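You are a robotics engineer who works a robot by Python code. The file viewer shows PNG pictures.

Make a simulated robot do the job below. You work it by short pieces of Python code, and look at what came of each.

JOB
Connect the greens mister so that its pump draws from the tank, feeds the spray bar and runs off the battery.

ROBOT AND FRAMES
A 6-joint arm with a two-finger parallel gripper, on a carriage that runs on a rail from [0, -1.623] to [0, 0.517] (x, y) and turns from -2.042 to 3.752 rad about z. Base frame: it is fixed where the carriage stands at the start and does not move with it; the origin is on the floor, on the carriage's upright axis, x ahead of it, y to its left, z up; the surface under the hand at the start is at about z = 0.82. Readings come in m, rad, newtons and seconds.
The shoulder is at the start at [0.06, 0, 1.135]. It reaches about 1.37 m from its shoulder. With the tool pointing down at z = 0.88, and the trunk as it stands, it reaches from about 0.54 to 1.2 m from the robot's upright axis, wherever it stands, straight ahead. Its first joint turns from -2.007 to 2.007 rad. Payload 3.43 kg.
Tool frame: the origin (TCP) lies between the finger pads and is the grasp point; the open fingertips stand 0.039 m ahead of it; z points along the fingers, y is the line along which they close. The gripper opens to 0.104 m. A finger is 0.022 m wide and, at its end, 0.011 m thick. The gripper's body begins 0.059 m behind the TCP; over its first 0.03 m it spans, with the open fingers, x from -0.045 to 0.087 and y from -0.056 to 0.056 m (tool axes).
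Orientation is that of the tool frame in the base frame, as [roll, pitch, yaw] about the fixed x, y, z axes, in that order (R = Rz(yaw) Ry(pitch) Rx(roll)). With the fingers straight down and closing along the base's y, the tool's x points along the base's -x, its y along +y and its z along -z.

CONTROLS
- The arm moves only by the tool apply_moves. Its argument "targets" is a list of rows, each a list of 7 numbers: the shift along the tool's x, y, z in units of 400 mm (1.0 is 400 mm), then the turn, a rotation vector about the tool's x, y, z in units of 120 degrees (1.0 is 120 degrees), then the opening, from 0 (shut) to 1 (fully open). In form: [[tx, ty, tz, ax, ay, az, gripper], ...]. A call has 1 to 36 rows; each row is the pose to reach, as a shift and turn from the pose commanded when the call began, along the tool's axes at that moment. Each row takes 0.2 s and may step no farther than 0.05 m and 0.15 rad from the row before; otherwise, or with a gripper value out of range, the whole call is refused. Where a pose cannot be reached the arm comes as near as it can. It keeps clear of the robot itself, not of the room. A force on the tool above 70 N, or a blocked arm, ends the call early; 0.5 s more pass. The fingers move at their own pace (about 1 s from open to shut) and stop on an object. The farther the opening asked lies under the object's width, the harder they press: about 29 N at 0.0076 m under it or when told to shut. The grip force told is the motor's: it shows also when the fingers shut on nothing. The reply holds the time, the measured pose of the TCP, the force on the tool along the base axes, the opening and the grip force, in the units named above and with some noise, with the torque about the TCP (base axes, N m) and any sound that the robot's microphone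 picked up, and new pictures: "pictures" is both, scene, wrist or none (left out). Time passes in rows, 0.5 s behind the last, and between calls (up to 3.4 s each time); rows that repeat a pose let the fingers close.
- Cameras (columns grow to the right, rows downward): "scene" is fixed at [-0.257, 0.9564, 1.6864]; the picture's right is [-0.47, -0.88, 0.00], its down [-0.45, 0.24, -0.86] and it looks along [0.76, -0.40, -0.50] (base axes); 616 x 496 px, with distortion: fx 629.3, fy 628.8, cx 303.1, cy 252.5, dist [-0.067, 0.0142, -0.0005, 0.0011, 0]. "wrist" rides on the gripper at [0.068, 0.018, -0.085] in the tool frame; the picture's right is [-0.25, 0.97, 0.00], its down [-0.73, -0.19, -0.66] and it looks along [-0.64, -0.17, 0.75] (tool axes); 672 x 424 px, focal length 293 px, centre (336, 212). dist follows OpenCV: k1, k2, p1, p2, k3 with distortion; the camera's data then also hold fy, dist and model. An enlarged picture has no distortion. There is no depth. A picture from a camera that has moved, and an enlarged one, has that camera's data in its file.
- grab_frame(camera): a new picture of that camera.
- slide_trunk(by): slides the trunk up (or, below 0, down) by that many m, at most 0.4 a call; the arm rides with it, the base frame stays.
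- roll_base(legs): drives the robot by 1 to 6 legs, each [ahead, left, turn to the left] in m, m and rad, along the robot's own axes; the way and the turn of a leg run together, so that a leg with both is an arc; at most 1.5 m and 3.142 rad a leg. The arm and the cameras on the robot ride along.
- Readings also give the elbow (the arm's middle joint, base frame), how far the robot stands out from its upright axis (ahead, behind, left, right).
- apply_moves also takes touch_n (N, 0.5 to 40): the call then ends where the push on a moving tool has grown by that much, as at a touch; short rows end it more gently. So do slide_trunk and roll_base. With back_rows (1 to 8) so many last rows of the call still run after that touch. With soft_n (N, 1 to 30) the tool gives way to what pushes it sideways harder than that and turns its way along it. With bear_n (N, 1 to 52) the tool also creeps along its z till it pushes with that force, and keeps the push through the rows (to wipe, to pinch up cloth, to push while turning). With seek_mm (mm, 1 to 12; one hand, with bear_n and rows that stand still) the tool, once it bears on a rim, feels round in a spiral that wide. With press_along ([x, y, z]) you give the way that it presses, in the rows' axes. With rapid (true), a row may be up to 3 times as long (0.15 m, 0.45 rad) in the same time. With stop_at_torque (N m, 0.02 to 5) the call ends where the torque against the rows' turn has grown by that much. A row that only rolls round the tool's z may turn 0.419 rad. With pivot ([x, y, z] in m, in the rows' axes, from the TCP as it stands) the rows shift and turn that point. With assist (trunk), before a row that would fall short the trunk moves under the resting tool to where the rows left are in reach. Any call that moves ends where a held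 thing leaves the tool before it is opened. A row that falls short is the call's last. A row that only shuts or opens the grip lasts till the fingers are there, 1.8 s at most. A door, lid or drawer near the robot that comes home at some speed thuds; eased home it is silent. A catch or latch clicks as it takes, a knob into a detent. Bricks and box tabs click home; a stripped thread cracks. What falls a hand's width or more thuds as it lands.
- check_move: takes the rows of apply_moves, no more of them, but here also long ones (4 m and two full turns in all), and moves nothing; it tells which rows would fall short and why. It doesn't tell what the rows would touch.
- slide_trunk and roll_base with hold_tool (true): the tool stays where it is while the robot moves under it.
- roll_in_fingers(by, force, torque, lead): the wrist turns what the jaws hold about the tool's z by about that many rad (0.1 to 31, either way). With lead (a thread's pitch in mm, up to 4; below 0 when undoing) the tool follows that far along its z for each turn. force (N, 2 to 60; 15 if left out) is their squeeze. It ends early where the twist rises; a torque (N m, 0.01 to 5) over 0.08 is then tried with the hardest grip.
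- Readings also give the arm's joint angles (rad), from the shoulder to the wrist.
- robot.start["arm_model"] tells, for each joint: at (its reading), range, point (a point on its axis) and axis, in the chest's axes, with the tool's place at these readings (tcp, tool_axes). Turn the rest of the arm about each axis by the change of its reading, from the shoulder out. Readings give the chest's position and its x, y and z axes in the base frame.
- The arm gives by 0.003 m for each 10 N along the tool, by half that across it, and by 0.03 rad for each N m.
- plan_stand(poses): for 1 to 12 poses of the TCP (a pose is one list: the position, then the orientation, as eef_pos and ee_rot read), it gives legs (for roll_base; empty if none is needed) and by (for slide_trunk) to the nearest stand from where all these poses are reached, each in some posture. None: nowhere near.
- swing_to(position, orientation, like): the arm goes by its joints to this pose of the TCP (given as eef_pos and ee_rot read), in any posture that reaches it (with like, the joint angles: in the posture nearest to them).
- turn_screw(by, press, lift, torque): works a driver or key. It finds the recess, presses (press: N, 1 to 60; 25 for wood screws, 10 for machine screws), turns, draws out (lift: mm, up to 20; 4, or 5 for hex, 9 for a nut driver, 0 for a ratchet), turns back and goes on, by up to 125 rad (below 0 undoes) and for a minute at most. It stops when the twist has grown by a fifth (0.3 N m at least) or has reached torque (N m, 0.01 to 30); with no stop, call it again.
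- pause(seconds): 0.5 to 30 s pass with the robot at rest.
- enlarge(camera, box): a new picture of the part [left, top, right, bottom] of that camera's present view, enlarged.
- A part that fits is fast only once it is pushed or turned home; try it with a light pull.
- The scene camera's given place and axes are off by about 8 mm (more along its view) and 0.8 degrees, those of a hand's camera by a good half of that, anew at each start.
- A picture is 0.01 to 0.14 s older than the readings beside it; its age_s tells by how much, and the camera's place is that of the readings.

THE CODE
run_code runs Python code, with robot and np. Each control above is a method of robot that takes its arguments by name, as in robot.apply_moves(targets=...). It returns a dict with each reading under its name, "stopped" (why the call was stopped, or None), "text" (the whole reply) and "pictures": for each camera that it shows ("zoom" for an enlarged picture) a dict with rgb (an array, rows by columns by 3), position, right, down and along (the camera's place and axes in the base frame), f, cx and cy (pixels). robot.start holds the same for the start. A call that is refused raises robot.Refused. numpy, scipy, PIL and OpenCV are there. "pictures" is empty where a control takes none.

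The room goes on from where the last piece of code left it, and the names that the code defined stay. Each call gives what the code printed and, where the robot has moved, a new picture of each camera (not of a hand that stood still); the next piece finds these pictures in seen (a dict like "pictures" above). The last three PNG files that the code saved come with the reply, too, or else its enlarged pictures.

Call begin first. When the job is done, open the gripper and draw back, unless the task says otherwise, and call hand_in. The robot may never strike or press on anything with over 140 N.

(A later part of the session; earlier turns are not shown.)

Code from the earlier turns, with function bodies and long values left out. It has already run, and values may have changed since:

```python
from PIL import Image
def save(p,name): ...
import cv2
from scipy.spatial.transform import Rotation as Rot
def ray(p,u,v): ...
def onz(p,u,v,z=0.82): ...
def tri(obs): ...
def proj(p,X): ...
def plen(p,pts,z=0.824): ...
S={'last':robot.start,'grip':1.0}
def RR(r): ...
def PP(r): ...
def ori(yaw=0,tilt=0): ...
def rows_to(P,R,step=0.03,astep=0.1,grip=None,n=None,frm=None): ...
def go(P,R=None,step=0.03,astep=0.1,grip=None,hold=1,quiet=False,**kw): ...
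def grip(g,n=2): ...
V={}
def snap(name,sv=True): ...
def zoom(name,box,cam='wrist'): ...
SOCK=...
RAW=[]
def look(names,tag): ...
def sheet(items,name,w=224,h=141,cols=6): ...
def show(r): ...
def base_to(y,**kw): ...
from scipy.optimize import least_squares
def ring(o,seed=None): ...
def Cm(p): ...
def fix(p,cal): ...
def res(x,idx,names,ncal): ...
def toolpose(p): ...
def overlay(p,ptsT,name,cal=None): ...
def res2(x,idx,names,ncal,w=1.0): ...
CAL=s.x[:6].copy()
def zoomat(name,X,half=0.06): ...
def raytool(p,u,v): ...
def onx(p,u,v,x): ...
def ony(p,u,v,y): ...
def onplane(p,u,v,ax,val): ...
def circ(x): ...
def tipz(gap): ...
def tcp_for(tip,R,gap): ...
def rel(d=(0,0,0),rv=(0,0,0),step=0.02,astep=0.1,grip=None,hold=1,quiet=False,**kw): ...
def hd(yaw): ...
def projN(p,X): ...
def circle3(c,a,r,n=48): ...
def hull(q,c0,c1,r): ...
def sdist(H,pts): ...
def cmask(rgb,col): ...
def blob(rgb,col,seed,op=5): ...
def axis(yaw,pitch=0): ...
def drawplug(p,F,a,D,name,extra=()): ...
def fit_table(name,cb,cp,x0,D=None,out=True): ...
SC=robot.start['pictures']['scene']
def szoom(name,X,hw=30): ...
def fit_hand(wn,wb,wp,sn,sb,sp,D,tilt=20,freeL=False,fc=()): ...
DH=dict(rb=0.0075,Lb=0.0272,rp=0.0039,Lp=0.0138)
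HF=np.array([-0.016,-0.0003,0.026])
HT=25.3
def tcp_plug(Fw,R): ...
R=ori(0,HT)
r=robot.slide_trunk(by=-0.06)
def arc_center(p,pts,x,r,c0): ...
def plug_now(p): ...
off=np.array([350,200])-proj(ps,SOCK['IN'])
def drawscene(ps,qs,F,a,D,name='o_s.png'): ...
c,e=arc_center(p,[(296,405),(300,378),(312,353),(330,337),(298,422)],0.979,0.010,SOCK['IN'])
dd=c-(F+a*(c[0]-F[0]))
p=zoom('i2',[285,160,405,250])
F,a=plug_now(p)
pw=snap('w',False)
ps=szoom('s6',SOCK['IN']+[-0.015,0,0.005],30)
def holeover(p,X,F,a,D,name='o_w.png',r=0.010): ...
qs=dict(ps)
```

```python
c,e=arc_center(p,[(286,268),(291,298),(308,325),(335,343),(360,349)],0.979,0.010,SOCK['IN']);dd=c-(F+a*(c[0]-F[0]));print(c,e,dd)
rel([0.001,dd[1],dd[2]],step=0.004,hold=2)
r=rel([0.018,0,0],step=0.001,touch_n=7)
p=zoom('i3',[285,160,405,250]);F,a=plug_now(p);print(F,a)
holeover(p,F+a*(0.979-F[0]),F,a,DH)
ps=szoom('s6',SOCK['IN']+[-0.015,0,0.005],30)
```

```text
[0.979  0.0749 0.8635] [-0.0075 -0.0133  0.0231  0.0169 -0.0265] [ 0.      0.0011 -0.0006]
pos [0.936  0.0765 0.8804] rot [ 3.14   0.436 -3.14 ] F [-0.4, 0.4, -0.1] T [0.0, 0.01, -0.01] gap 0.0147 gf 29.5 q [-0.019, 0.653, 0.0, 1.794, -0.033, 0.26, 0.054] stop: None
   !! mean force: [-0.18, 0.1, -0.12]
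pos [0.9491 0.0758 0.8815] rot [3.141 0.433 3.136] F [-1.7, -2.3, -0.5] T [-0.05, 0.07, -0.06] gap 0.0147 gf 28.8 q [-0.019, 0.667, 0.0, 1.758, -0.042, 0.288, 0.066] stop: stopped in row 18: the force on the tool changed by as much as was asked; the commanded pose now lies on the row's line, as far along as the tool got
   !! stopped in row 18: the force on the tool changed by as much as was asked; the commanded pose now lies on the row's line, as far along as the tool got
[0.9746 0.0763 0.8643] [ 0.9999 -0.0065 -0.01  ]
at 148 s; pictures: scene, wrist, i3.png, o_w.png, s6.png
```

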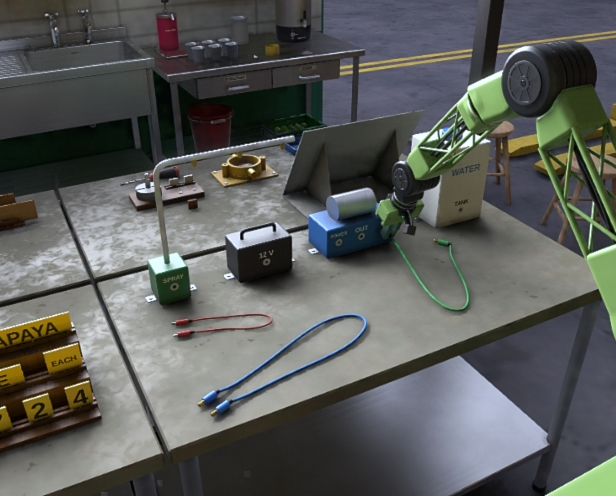

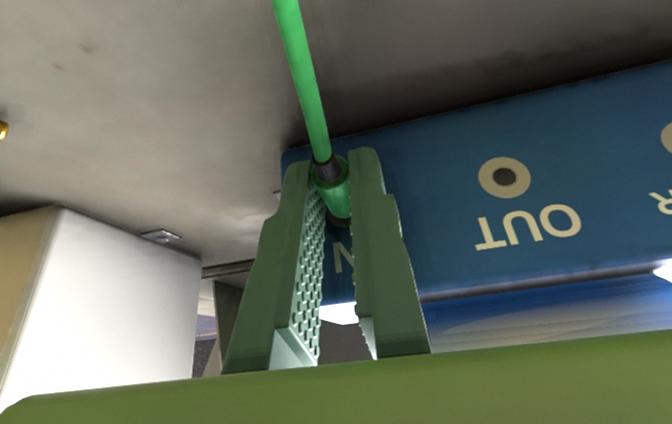

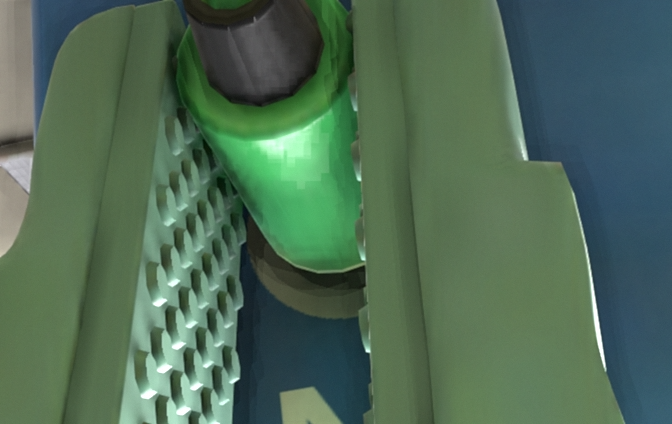

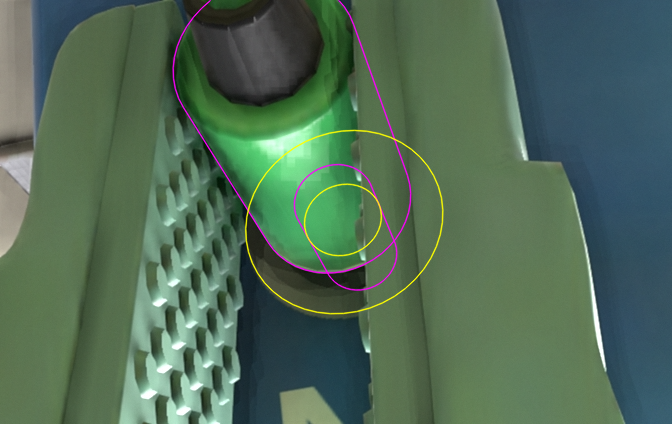

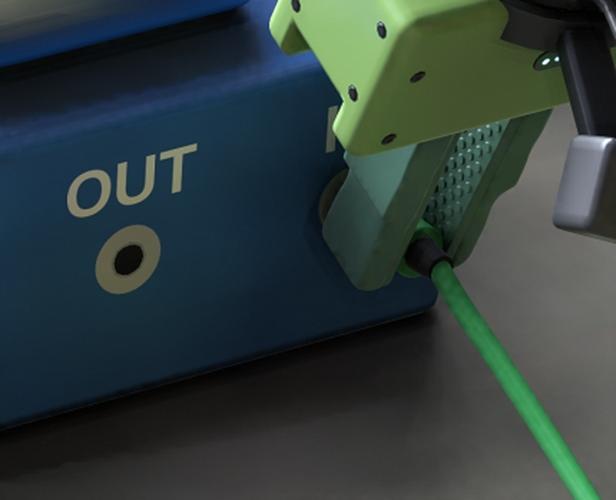

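```python
def mforce(r):
    return np.array(r['mean force']) if 'mean force' in r else np.array(r['force'])
def snd(r): return [l for l in r['text'].split('\n') if any(w in l.lower() for w in('sound','click','heard','thud','micro'))]
def push(n=8,d=0.0012,fmax=22):
    for i in range(n):
        Fm=mforce(S['last']);lat=np.clip(Fm*0.00008,-0.0004,0.0004);lat[abs(Fm)<1.5]=0
        r=rel([d,lat[1],lat[2]],hold=3,quiet=True)
        print(PP(r),'F',mforce(r),'T',r['torque'],r['stopped'],snd(r))
        if -mforce(r)[0]>fmax or r['stopped']: break
push(8)
p=zoom('i3',[285,160,405,250]);F,a=plug_now(p);print(F,a)
holeover(p,F+a*(0.979-F[0]),F,a,DH)
ps=szoom('s6',SOCK['IN']+[-0.015,0,0.005],30)
```

```text
[0.9492 0.0757 0.8816] F [-4.77 -2.24 -0.42] T [-0.04, 0.12, -0.06] None []
[0.9496 0.0756 0.8814] F [-8.67 -2.84 -0.86] T [-0.07, 0.15, -0.09] None []
[0.95   0.0764 0.8803] F [-10.09  -1.44  -1.02] T [-0.03, 0.18, -0.09] None []
[0.9526 0.0772 0.881 ] F [-9.28 -0.4  -1.08] T [-0.01, 0.16, 0.01] None []
[0.9525 0.0754 0.8812] F [-8.96 -1.21  0.76] T [-0.03, 0.1, -0.04] None []
[0.9538 0.0767 0.8812] F [-8.8  -1.41  1.1 ] T [-0.07, 0.12, -0.05] None ['heard: snap']
[0.9546 0.0763 0.8808] F [-9.71 -1.78 -1.38] T [0.05, 0.12, -0.07] None []
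[0.9546 0.0764 0.8809] F [-14.35  -3.34  -1.57] T [-0.03, 0.19, -0.1] None []
[0.98   0.0762 0.8647] [ 0.9999 -0.001  -0.0121]
at 155 s; pictures: scene, wrist, i3.png, o_w.png, s6.png
```

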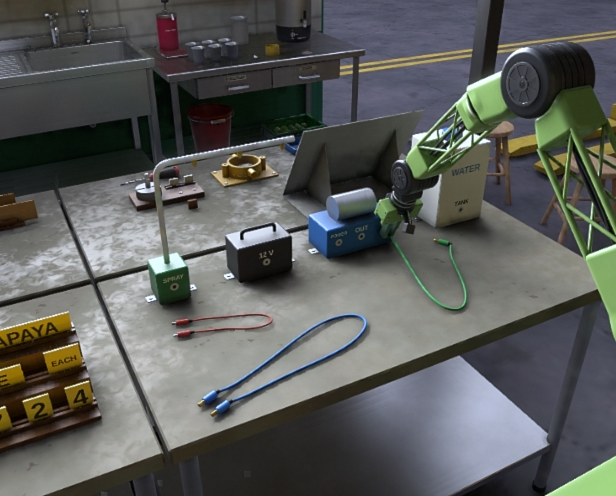

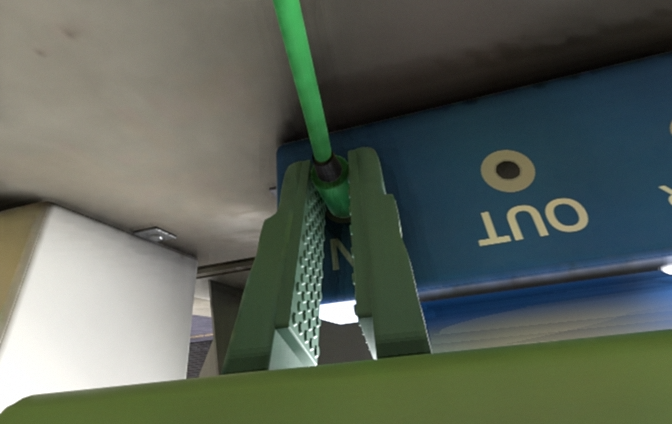

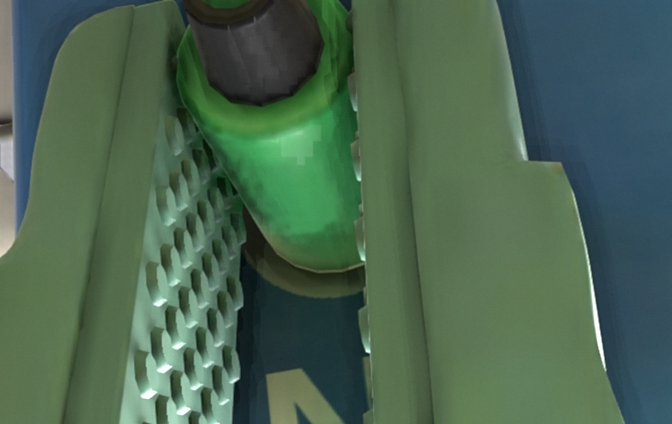

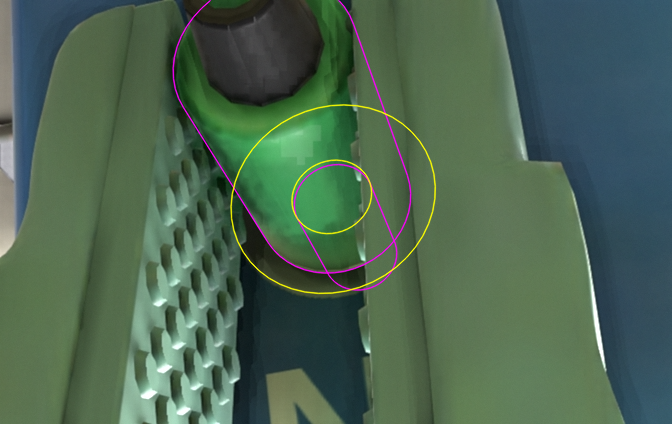

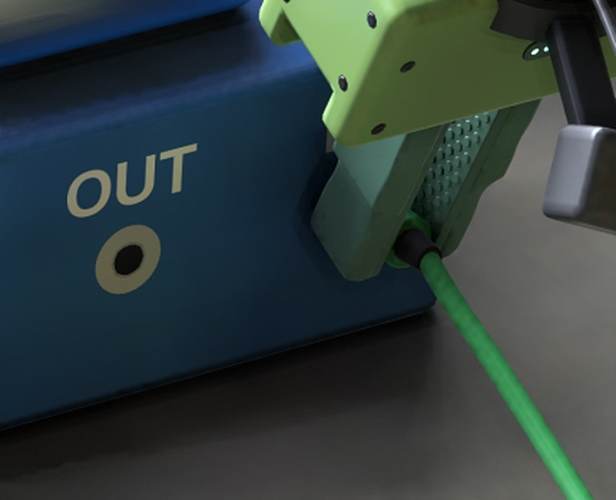

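```python
def pulltest(f=3.0,n=10):
    for i in range(n):
        Fx=mforce(S['last'])[0]
        d=np.clip((f+0.5-Fx)*0.00018,0.0003,0.0015)
        r=rel([-d,0,0],hold=3,quiet=True);print(PP(r),'F',mforce(r),snd(r))
        if mforce(r)[0]>f-0.7: break
def release(g=0.28,seat=True):
    if seat:
        for i in range(5):
            r=rel([0.0008,0,0],hold=3,quiet=True);print(PP(r),'F',mforce(r),snd(r))
            if mforce(r)[0]<-4: break
    grip(g,3)
    R=RR(S['last']);rel(-R[:,2]*0.05,step=0.008,hold=2)
push(1)
pulltest()
release()
zoomat('i4',SOCK['IN']+[-0.012,0,0],0.04)
szoom('s6',SOCK['IN']+[-0.015,0,0.005],30);
```

```text
[0.9546 0.0764 0.8809] F [-17.63  -2.81  -2.41] T [-0.08, 0.26, -0.09] None []
[0.9546 0.0764 0.8809] F [-14.3   -3.46  -1.7 ] []
[0.9545 0.0764 0.8808] F [-3.95 -1.87 -0.53] []
[0.9545 0.0763 0.8807] F [ 0.38 -0.56 -0.45] []
[0.9545 0.0763 0.8807] F [-0.04  0.04 -2.44] []
[0.9545 0.0763 0.8807] F [-0.34  0.13 -2.88] []
[0.9544 0.0762 0.8807] F [ 4.41  0.88 -2.8 ] []
[0.9544 0.0762 0.8806] F [-0.46  0.44 -0.32] []
[0.9545 0.0762 0.8807] F [-3.25  0.81 -0.05] []
[0.9545 0.0763 0.8807] F [-4.68 -0.46 -0.17] []
pos [0.9544 0.0762 0.8806] rot [ 3.138  0.437 -3.138] F [-0.9, -0.5, -0.3] T [0.01, 0.02, 0.02] gap 0.0294 gf 0.0 q [-0.017, 0.67, 0.0, 1.749, -0.017, 0.284, 0.035] stop: None
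   !! mean force: [0.15, -0.19, 0.05]
pos [0.9344 0.0779 0.9262] rot [ 3.138  0.437 -3.138] F [0.9, 0.2, 0.3] T [-0.01, 0.0, 0.0] gap 0.0294 gf 0.0 q [-0.019, 0.606, 0.0, 1.766, -0.017, 0.332, 0.037] stop: None
   !! mean force: [-0.05, -0.03, -0.06]
at 167 s; pictures: scene, wrist, i4.png, s6.png
```

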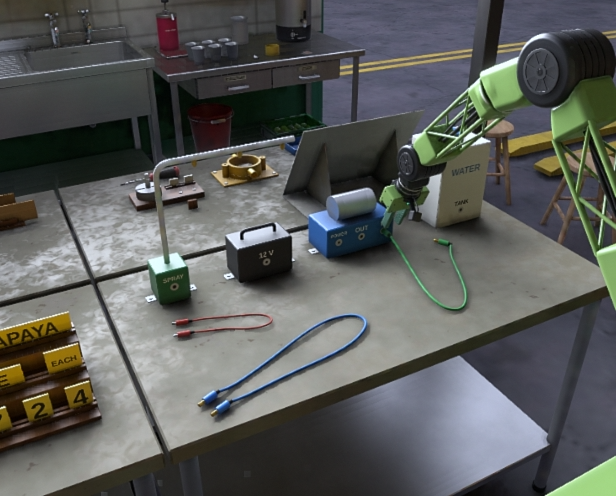

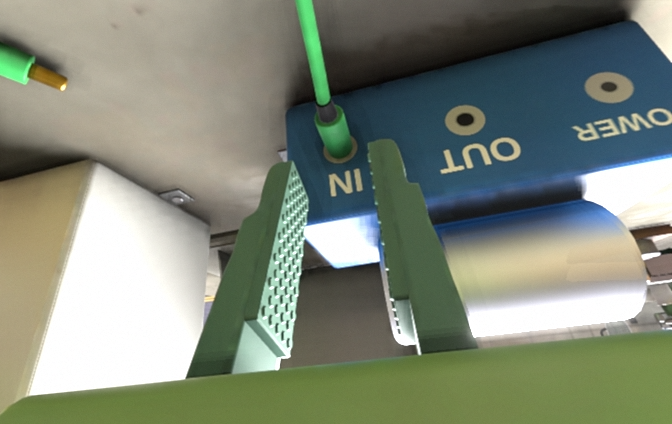

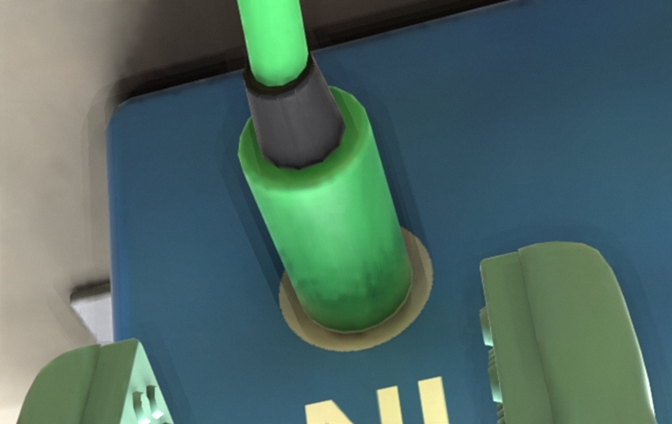

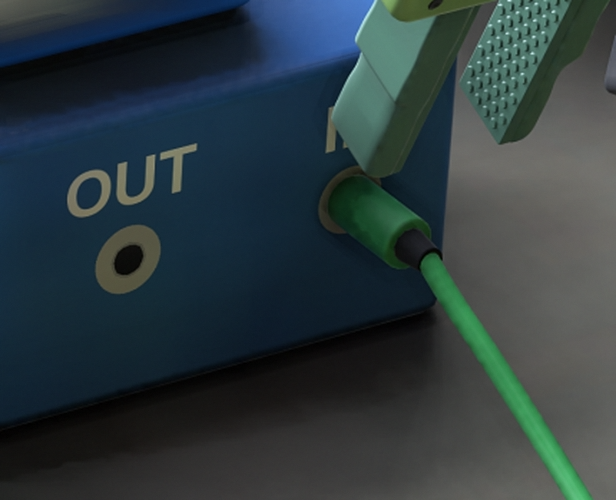

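```python
print(onz(SC,433,243,0.8275),onz(SC,447,245,0.8275), onz(fix(seen['wrist'],CAL),65,85,0.8275),onz(fix(seen['wrist'],CAL),28,68,0.8275))
go([0.89,0.05,0.96],ori(0,20))
base_to(-0.05)
go([0.87,-0.06,0.92],ori(45,0),hold=3)
zoomat('h2',[0.895,-0.055,0.828],0.06);
```

```text
[ 0.9218 -0.0764  0.8275] [ 0.8945 -0.1039  0.8275] [ 0.9222 -0.0588  0.8275] [ 0.9094 -0.0648  0.8275]
pos [0.8902 0.0491 0.9614] rot [-3.14   0.352  3.137] F [-0.1, 0.4, -0.2] T [0.02, 0.01, -0.01] gap 0.0294 gf 0.0 q [0.016, 0.538, 0.0, 1.799, 0.002, 0.454, -0.007] stop: None
pos [ 0.8908 -0.0554  0.9606] rot [-3.14   0.35   3.139] F [-0.4, 0.0, -0.1] T [0.01, 0.03, 0.03] gap 0.0294 gf 0.1 q [0.016, 0.538, 0.0, 1.799, 0.0, 0.456, -0.007] stop: None
base [0.0007, -0.0461, 0.012]
pos [ 0.8688 -0.0584  0.9188] rot [ 3.141  0.    -2.357] F [-0.4, 0.7, -0.4] T [0.0, -0.02, 0.02] gap 0.0294 gf 0.0 q [0.021, 0.623, 0.0, 1.695, 0.0, 0.826, -0.801] stop: None
   !! mean force: [0.04, 0.2, -0.12]
at 172 s; pictures: scene, wrist, h2.png
```

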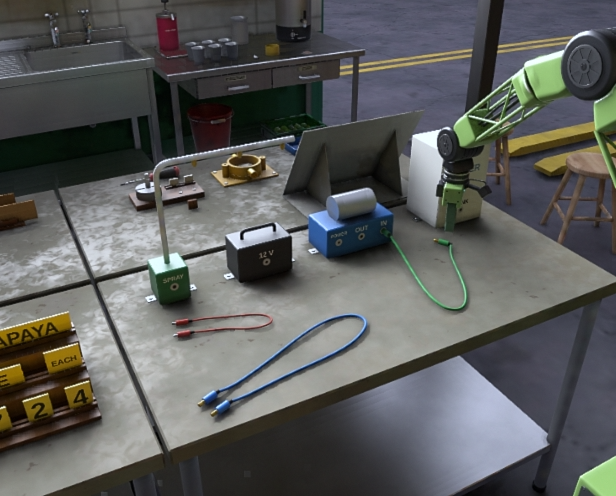

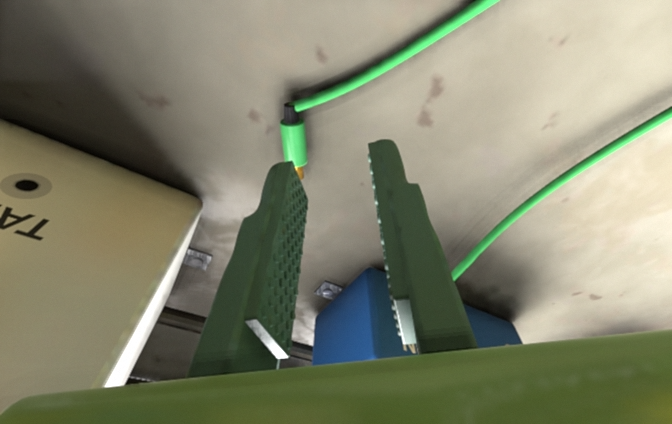

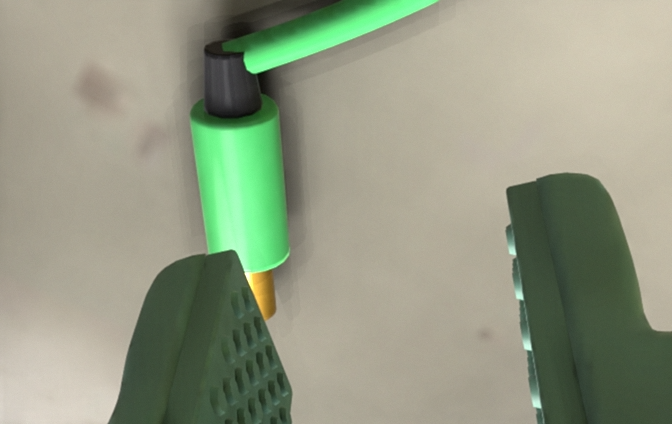

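```python
F,a,_=fit_table('h2',[(190,115),(197,180),(206,248),(250,272),(275,267),(290,253),(285,180),(278,108),(268,96),(198,101)],[(272,275),(276,310),(268,318)],[0.91,-0.07,40],DH)
yaw=np.degrees(np.arctan2(a[1],a[0]));R=ori(yaw,24)
go(tcp_for(F-a*0.015+[0,0,0.024],R,0.028),R,hold=3,step=0.015)
zoomat('h3',F-a*0.01,0.045);
```

```text
h2 [ 0.9101 -0.0653 30.598 ] res 3.3 tool F [-0.0245 -0.0339  0.0907] a [-0.9683 -0.2497 -0.0012]
pos [ 0.8887 -0.0793  0.874 ] rot [-3.139  0.42  -2.605] F [-1.2, -0.3, -0.3] T [0.02, 0.01, -0.01] gap 0.0294 gf 0.0 q [0.106, 0.627, 0.0, 1.866, 0.695, 0.384, -1.25] stop: None
   !! mean force: [-0.07, 0.19, 0.05]
at 174 s; pictures: scene, wrist, o_h2.png, h3.png
```

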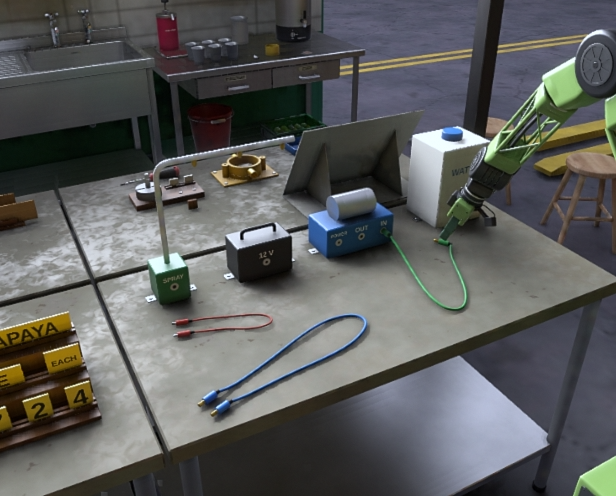

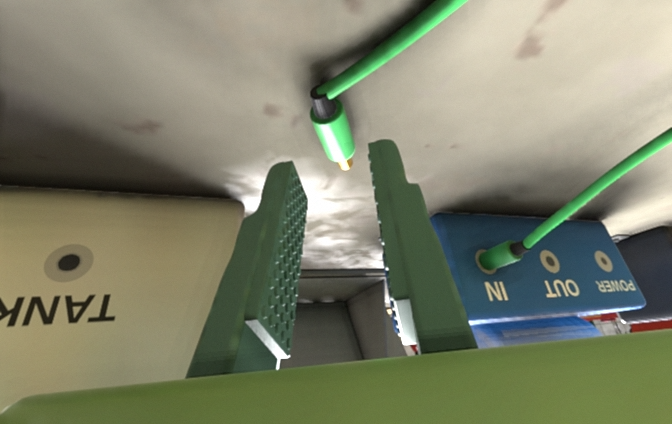

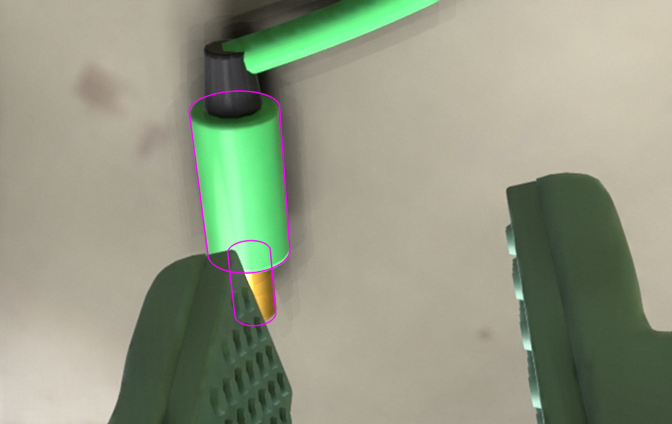

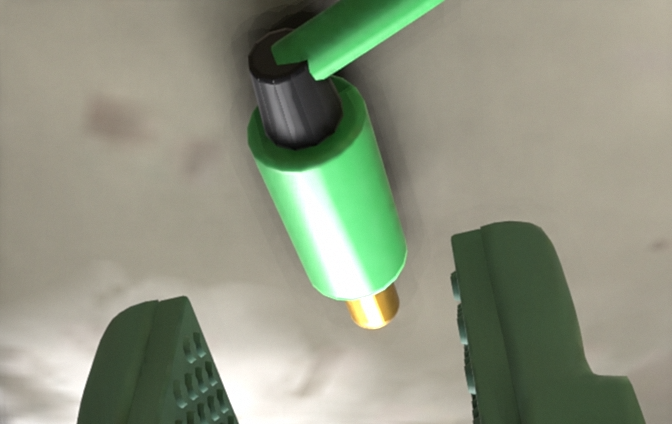

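```python
F,a,_=fit_table('h3',[(247,137),(252,158),(285,228),(312,283),(345,301),(385,291),(407,255),(390,185),(365,105),(345,78)],[(348,305),(356,323),(375,329),(393,319),(399,300)],[0.91,-0.065,31],DH)
def grasp(F,a,pname,D,back=0.015,tilt=24,g0=0.25):
    P,R0=toolpose(V[pname]);yaw=np.degrees(np.arctan2(a[1],a[0]));R=ori(yaw,tilt)
    tipc=F-a*back;tipc[2]=0.82+0.011*np.sin(np.radians(tilt))+0.004
    T=tcp_for(tipc,R,g0*0.104)
    rel(T-P,Rot.from_matrix(R@R0.T).as_rotvec(),step=0.005,grip=g0,hold=2)
    grip((2*D['rb']+0.0028)/0.104,3)
    rel([0,0,-0.009],step=0.0008,touch_n=4)
    grip(0.0,4)
    p=zoom('k2',[265,110,405,230]);P,R=toolpose(p);print('expected F in tool',R.T@(F-P),R.T@a)
grasp(F,a,'h3',DH)
rel([0,0,0.04],step=0.008,hold=3)
zoom('k3',[280,130,392,230]);P,R=toolpose(V['k3'])
p=szoom('s3',P+R[:,2]*0.02,30)
```

```text
h3 [ 0.9096 -0.0651 31.1282] res 2.7 tool F [-0.0037  0.0012  0.0533] a [-0.913   0.0096  0.4079]
pos [ 0.8905 -0.0789  0.8522] rot [ 3.138  0.416 -2.601] F [0.1, 0.0, 0.3] T [0.01, 0.01, 0.01] gap 0.0257 gf 0.1 q [0.106, 0.654, 0.0, 1.871, 0.744, 0.372, -1.309] stop: None
   !! mean force: [0.05, 0.49, 0.14]
pos [ 0.8905 -0.0789  0.852 ] rot [ 3.138  0.416 -2.601] F [-0.7, -0.2, 0.1] T [0.0, 0.01, 0.0] gap 0.0178 gf 0.1 q [0.106, 0.654, 0.0, 1.871, 0.744, 0.372, -1.309] stop: None
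   !! mean force: [0.07, -0.21, 0.04]
pos [ 0.8897 -0.0792  0.8461] rot [ 3.138  0.416 -2.601] F [-1.2, 0.4, 0.7] T [0.0, 0.03, -0.01] gap 0.0178 gf 0.0 q [0.106, 0.661, 0.0, 1.876, 0.763, 0.363, -1.33] stop: stopped in row 10: the force on the tool changed by as much as was asked; the commanded pose now lies on the row's line, as far along as the tool got
   !! stopped in row 10: the force on the tool changed by as much as was asked; the commanded pose now lies on the row's line, as far along as the tool got
pos [ 0.8894 -0.0776  0.846 ] rot [ 3.138  0.416 -2.601] F [-0.2, 0.6, 0.3] T [0.01, 0.0, -0.02] gap 0.0149 gf 28.5 q [0.106, 0.661, 0.0, 1.876, 0.764, 0.361, -1.33] stop: None
   !! mean force: [0.19, -0.15, 0.2]
expected F in tool [-0.0136 -0.0001  0.027 ] [-0.9149  0.0005  0.4036]
pos [ 0.8884 -0.0789  0.8874] rot [ 3.138  0.416 -2.601] F [-0.7, 0.3, -0.7] T [0.01, 0.02, -0.01] gap 0.0 gf 28.9 q [0.106, 0.614, 0.0, 1.857, 0.66, 0.412, -1.218] stop: stopped in row 8: the held thing left the tool; the commanded pose is now the measured one
   !! mean force: [0.07, 1.0, 0.61]
   !! stopped in row 8: the held thing left the tool; the commanded pose is now the measured one
at 182 s; pictures: scene, wrist, k2.png, k3.png, s3.png
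```

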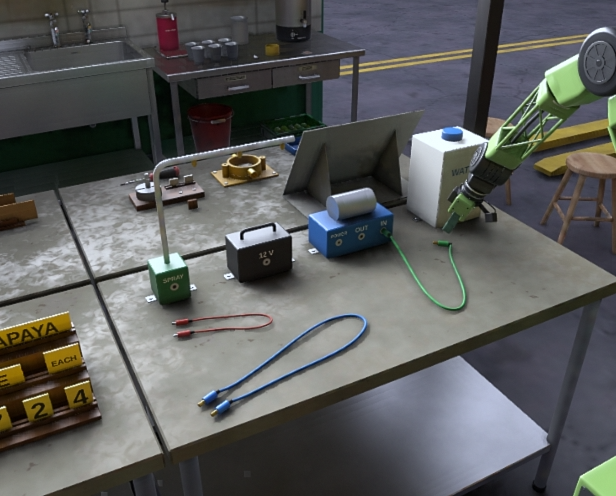

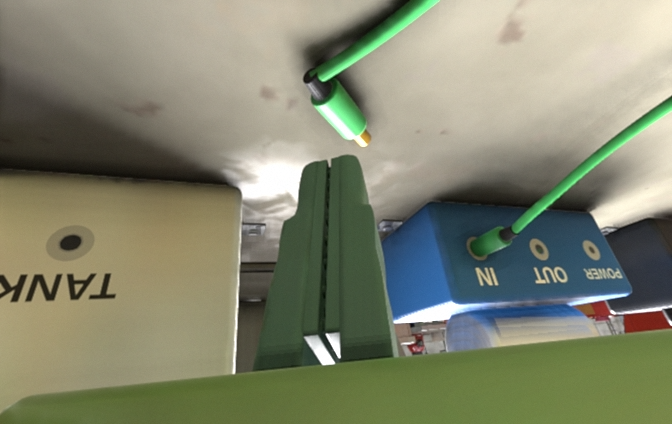

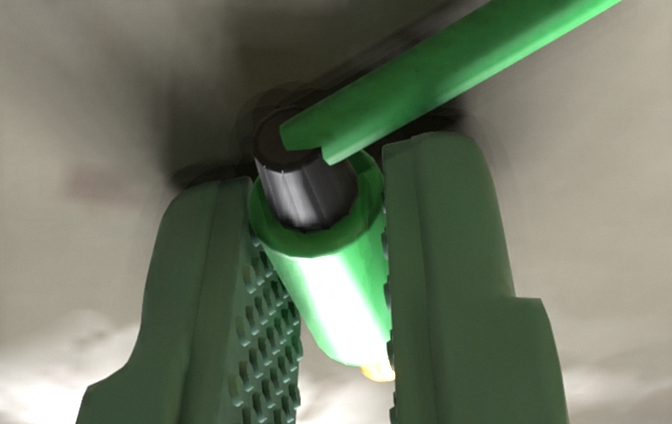

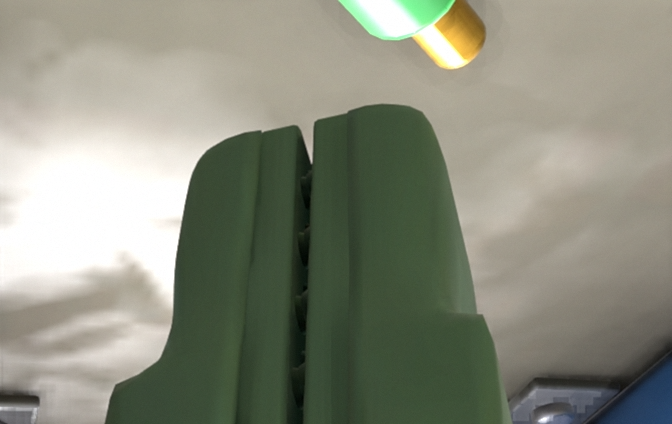

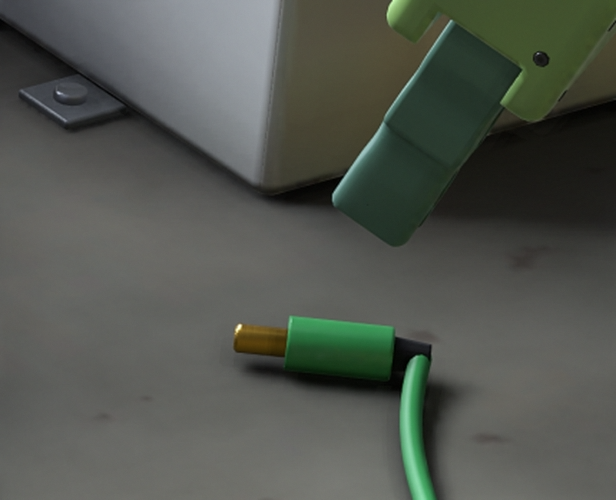

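```python
P,R=toolpose(V['k3'])
ps=szoom('s7',P-R[:,2]*0.06+[0,0,0.01],62)
k=ps['f']/V['s5']['f'];qs=dict(ps);qs['cx']+=off[0]*k;qs['cy']+=off[1]*k
im=ps['rgb'].copy()
def line(im,q,pts,c): cv2.polylines(im,[np.round(projN(q,np.array([P+R@np.array(x) for x in pts]))*16).astype(np.int32)],False,c,1,cv2.LINE_AA,4)
line(im,qs,[(-0.011,0,-0.02),(-0.011,0,0.0195),(0.011,0,0.0195),(0.011,0,-0.02)],(255,255,0))
for y,c in ((0,(255,0,255)),(0.056,(0,255,255))):
    line(im,qs,[(-0.045,y,-0.089),(-0.045,y,-0.059),(0.087,y,-0.059),(0.087,y,-0.089),(-0.045,y,-0.089)],c)
Image.fromarray(cv2.resize(im,None,fx=1.5,fy=1.5,interpolation=cv2.INTER_CUBIC)).save('o_s.png')
```

```text
at 182 s; pictures: s7.png, o_s.png
```

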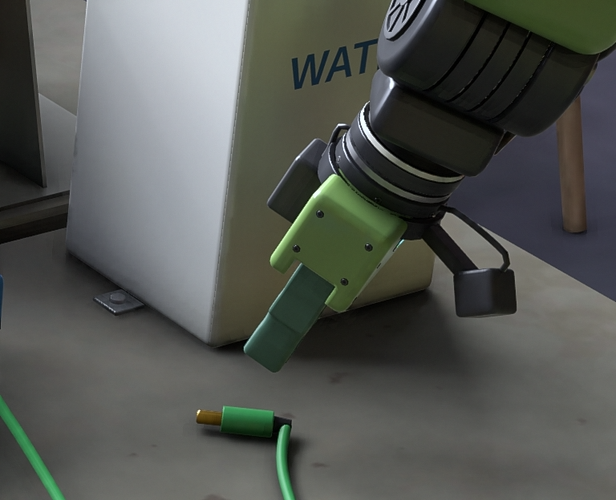

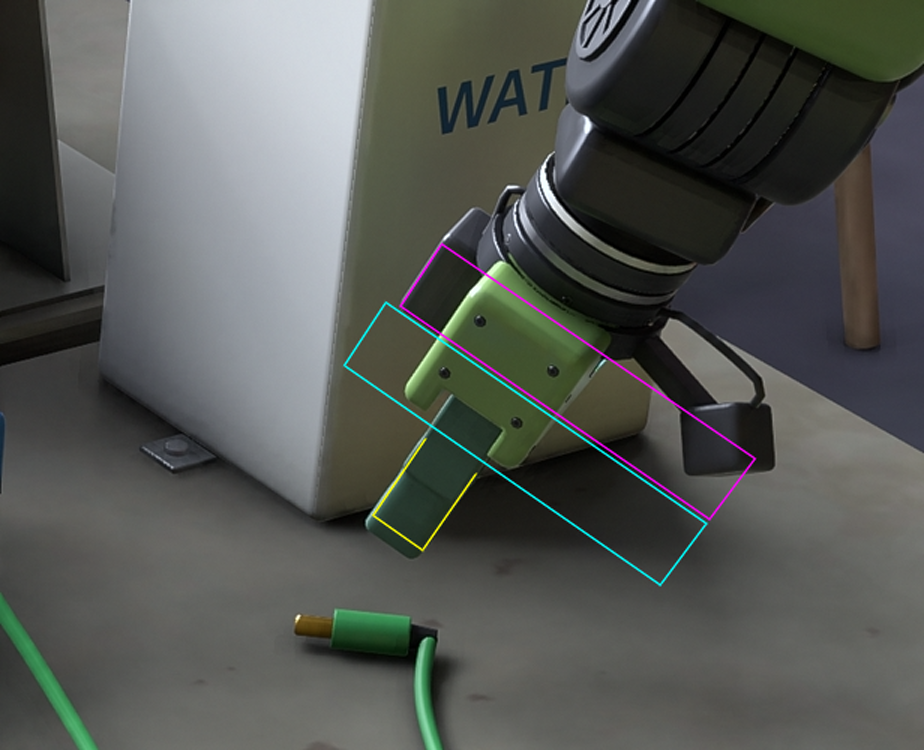

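```python
qw=fix(seen['wrist'],CAL)
A=onz(qw,364,140,0.8275);B=onz(qw,312,78,0.8275);print(A,B)
a=(A-B)/np.linalg.norm(A-B);F=A-a*0.012;yaw=np.degrees(np.arctan2(a[1],a[0]));print(yaw)
R=ori(yaw,18)
go(tcp_for(F-a*0.018+[0,0,0.024],R,0.028),R,hold=3,step=0.015,grip=0.28)
zoomat('h3',F-a*0.01,0.045);
```

```text
[ 0.9115 -0.0478  0.8275] [ 0.8797 -0.0845  0.8275]
49.06504529811317
pos [ 0.8858 -0.0776  0.8748] rot [-3.137  0.317 -2.285] F [-0.4, 0.0, 0.3] T [0.02, 0.01, 0.0] gap 0.0288 gf 0.1 q [0.106, 0.649, 0.0, 1.791, 0.49, 0.567, -1.356] stop: None
   !! mean force: [0.07, -0.17, 0.06]
at 183 s; pictures: scene, wrist, h3.png
```

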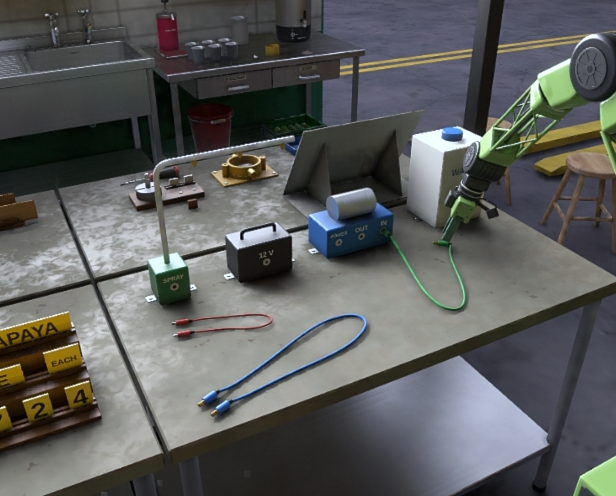

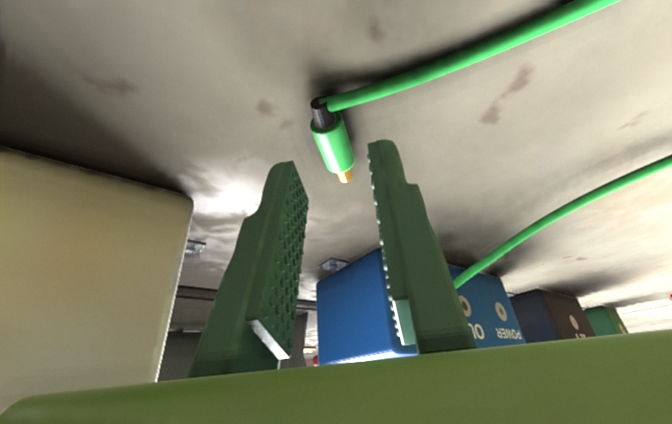

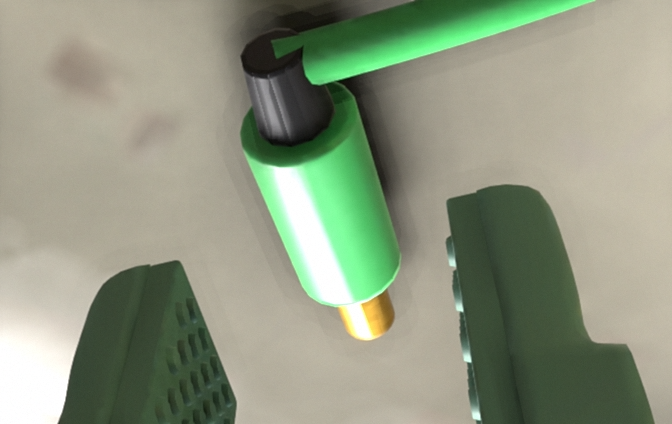

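```python
F,a,_=fit_table('h3',[(240,133),(245,155),(275,222),(305,288),(338,306),(378,297),(401,262),(385,195),(357,105),(338,83)],[(340,312),(349,333),(368,340),(388,331),(395,312)],[0.904,-0.057,49],DH)
def grasp(F,a,pname,D,back=0.015,tilt=24,g0=0.25,pre=4.0):
    P,R0=toolpose(V[pname]);yaw=np.degrees(np.arctan2(a[1],a[0]));R=ori(yaw,tilt)
    tipc=F-a*back;tipc[2]=0.82+0.011*np.sin(np.radians(tilt))+0.004
    T=tcp_for(tipc,R,g0*0.104)
    rel(T-P,Rot.from_matrix(R@R0.T).as_rotvec(),step=0.005,grip=g0,hold=2)
    grip((2*D['rb']+0.0028)/0.104,3)
    rel([0,0,-0.009],step=0.0008,touch_n=4)
    for i in range(5):
        r=rel([0,0,-0.0008],hold=3,quiet=True);print(PP(r),mforce(r))
        if mforce(r)[2]>pre-1: break
    grip(0.0,4)
    p=zoom('k2',[280,130,392,230]);P,R=toolpose(p);print('expected F in tool',R.T@(F-P),R.T@a)
grasp(F,a,'h3',DH,back=0.0178,tilt=18)
rel([0,0,0.007],step=0.002,hold=3)
zoom('k3',[280,130,392,230])
r=robot.pause(seconds=4);S['last']=r;show(r)
zoom('k4',[280,130,392,230]);
```

```text
h3 [ 0.9044 -0.0569 49.5588] res 2.7 tool F [-0.0102 -0.0005  0.0527] a [-0.9504  0.0091  0.311 ]
pos [ 0.8884 -0.0766  0.8498] rot [ 3.135  0.315 -2.278] F [0.4, 0.6, 0.0] T [-0.01, 0.0, -0.02] gap 0.0257 gf 0.0 q [0.106, 0.677, 0.0, 1.796, 0.515, 0.55, -1.391] stop: None
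   !! mean force: [-0.16, 0.05, -0.49]
pos [ 0.8884 -0.0766  0.8499] rot [ 3.134  0.315 -2.277] F [-0.9, 0.5, 0.0] T [-0.03, 0.01, 0.0] gap 0.0183 gf 0.1 q [0.106, 0.677, 0.0, 1.796, 0.515, 0.55, -1.391] stop: None
   !! mean force: [0.11, -0.16, -0.09]
pos [ 0.8881 -0.0767  0.846 ] rot [ 3.134  0.315 -2.277] F [0.1, 0.1, 0.7] T [-0.02, -0.05, -0.03] gap 0.0183 gf 0.1 q [0.106, 0.682, 0.0, 1.798, 0.522, 0.543, -1.398] stop: stopped in row 10: the force on the tool changed by as much as was asked; the commanded pose now lies on the row's line, as far along as the tool got
   !! stopped in row 10: the force on the tool changed by as much as was asked; the commanded pose now lies on the row's line, as far along as the tool got
[ 0.8877 -0.0766  0.846 ] [ 1.66 -0.65  2.63]
[ 0.8877 -0.0766  0.846 ] [ 2.19 -0.9   2.66]
[ 0.8877 -0.0766  0.8459] [2.22 0.03 5.43]
pos [ 0.8866 -0.0765  0.845 ] rot [-3.141  0.316 -2.277] F [-0.1, 1.9, 5.0] T [0.01, 0.02, -0.01] gap 0.0152 gf 28.8 q [0.106, 0.681, 0.0, 1.805, 0.527, 0.534, -1.407] stop: None
   !! mean force: [0.59, 1.08, 4.94]
expected F in tool [-0.0185 -0.0013  0.0236] [-0.9504 -0.0032  0.3109]
pos [ 0.8875 -0.0759  0.8486] rot [ 3.14   0.316 -2.277] F [0.2, 0.4, -0.9] T [-0.02, -0.01, 0.02] gap 0.0148 gf 28.4 q [0.106, 0.677, 0.0, 1.803, 0.522, 0.541, -1.4] stop: None
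   !! mean force: [-0.07, 0.29, -0.18]
pos [ 0.8875 -0.0759  0.8485] rot [ 3.14   0.316 -2.277] F [1.0, 0.3, 0.3] T [-0.02, 0.02, -0.01] gap 0.0148 gf 29.2 q [0.106, 0.677, 0.0, 1.803, 0.522, 0.541, -1.4] stop: None
   !! mean force: [0.04, 0.01, -0.18]
at 198 s; pictures: scene, wrist, k2.png, k3.png, k4.png
```

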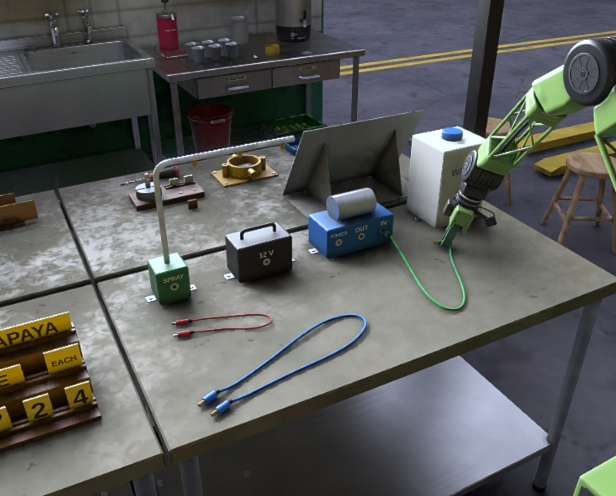

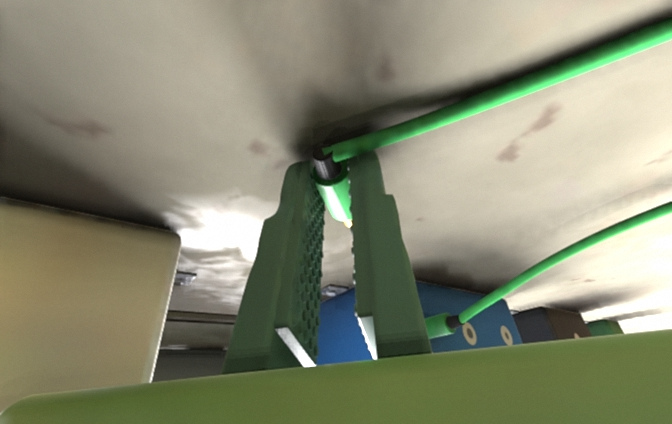

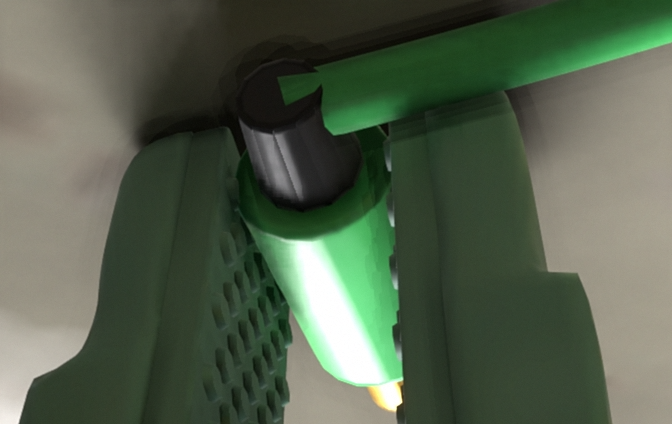

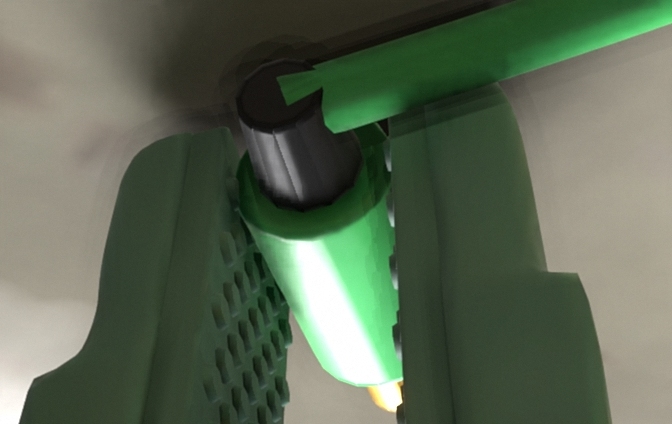

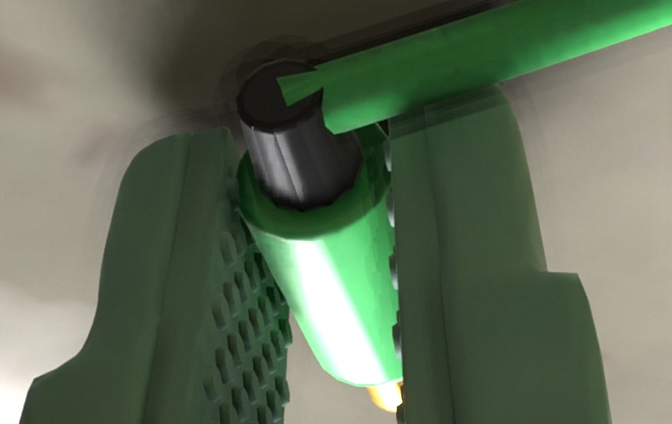

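```python
rel([0,0,0.03],step=0.005,hold=3)
zoom('k3',[280,140,392,240]);P,R=toolpose(V['k3'])
p=szoom('s3',P+R[:,2]*0.02+[0,0.01,0.012],28)
```

```text
pos [ 0.8861 -0.077   0.8794] rot [ 3.14   0.316 -2.277] F [0.0, 0.1, 0.3] T [-0.02, -0.03, -0.02] gap 0.0148 gf 28.9 q [0.108, 0.644, 0.0, 1.785, 0.483, 0.585, -1.356] stop: None
   !! mean force: [0.32, 0.24, -0.05]
at 200 s; pictures: scene, wrist, k3.png, s3.png
```

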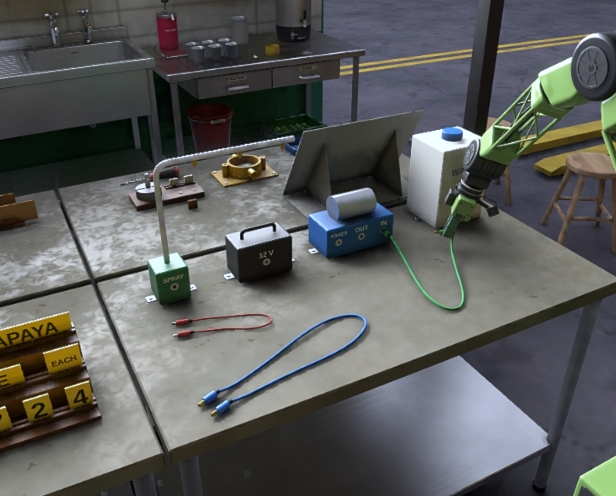

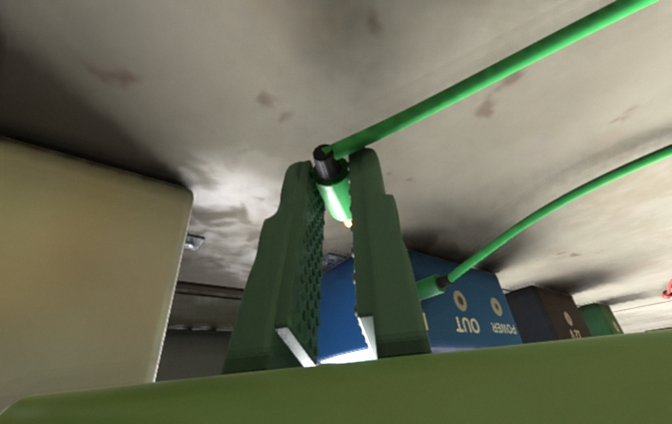

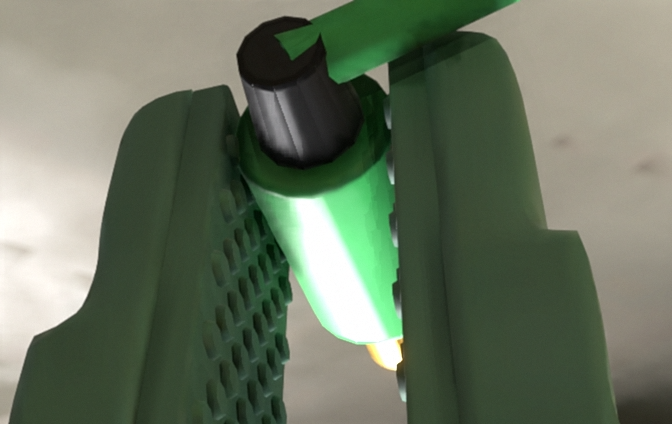

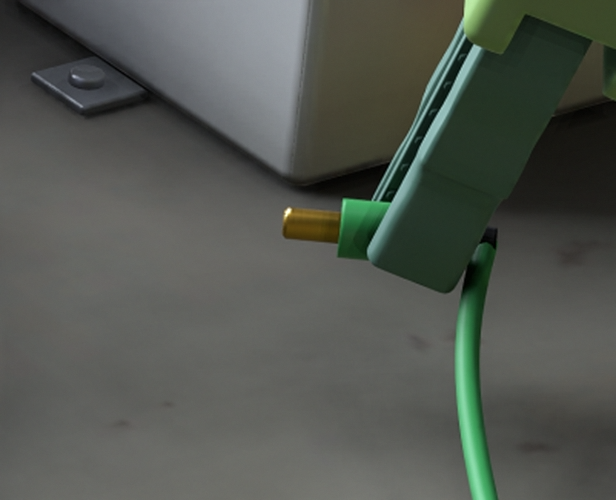

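```python
Ft,at,d=fit_hand('k3',[(238,135),(243,178),(290,262),(320,322),(338,339),(365,344),(398,338),(366,76),(380,88)],[(368,349),(380,365),(396,371)],
 's3',[(342,198),(365,200),(390,202),(338,257),(365,259),(340,228)],[(290,208),(315,210),(338,212),(286,237),(312,240),(336,242),(283,222)],DH,tilt=18)
HF=np.array([-0.0185,-0.0002,0.024]);HT=18.0
R=ori(0,19)
go([0.89,-0.14,0.882],ori(20,19),step=0.008,astep=0.05)
go(tcp_plug(SOCK['TANK']+[-0.06,0,0],R),R,step=0.008,astep=0.05,hold=3)
p=zoom('i1',[285,170,405,270]);print(toolpose(p))
szoom('s5',SOCK['TANK']+[-0.015,0.015,0.015],30);
```

```text
x [ -0.0191  -0.0005   0.0265  19.0729  -0.2291  81.0428 -53.5338] 
sd [0.0004 0.0001 0.0005 0.3631 0.2563 2.1166 0.7722] 
res [-0.4  1.1 -1.2 -0.   1.1 -0.5 -0.9  0.5 -0.7 -0.2 -0.2  0.7 -0.3 -1.2 -0.8 -0.5 -1.2 -1.9 -1.4 -1.1 -1.  -1.9 -0.8 -1.1  2.2 -1.2 -0.3  0.4 -0.3
  0.1]
pos [ 0.8914 -0.1388  0.8824] rot [-3.138  0.326 -2.787] F [0.2, 0.9, -0.6] T [0.02, 0.0, -0.01] gap 0.0148 gf 28.5 q [0.154, 0.63, 0.0, 1.815, 0.37, 0.433, -0.819] stop: None
pos [ 0.8956 -0.1942  0.8819] rot [3.141 0.332 3.137] F [0.1, -0.7, -0.3] T [0.01, 0.01, 0.0] gap 0.0148 gf 28.8 q [0.195, 0.637, 0.0, 1.805, 0.166, 0.379, -0.328] stop: None
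   !! mean force: [-0.13, 0.16, -0.33]
(array([ 0.8943, -0.195 ,  0.8809]), array([[-0.9455,  0.0023,  0.3257],
       [ 0.0027,  1.    ,  0.0006],
       [-0.3256,  0.0015, -0.9455]]))
at 205 s; pictures: scene, wrist, o_s.png, i1.png, s5.png
```

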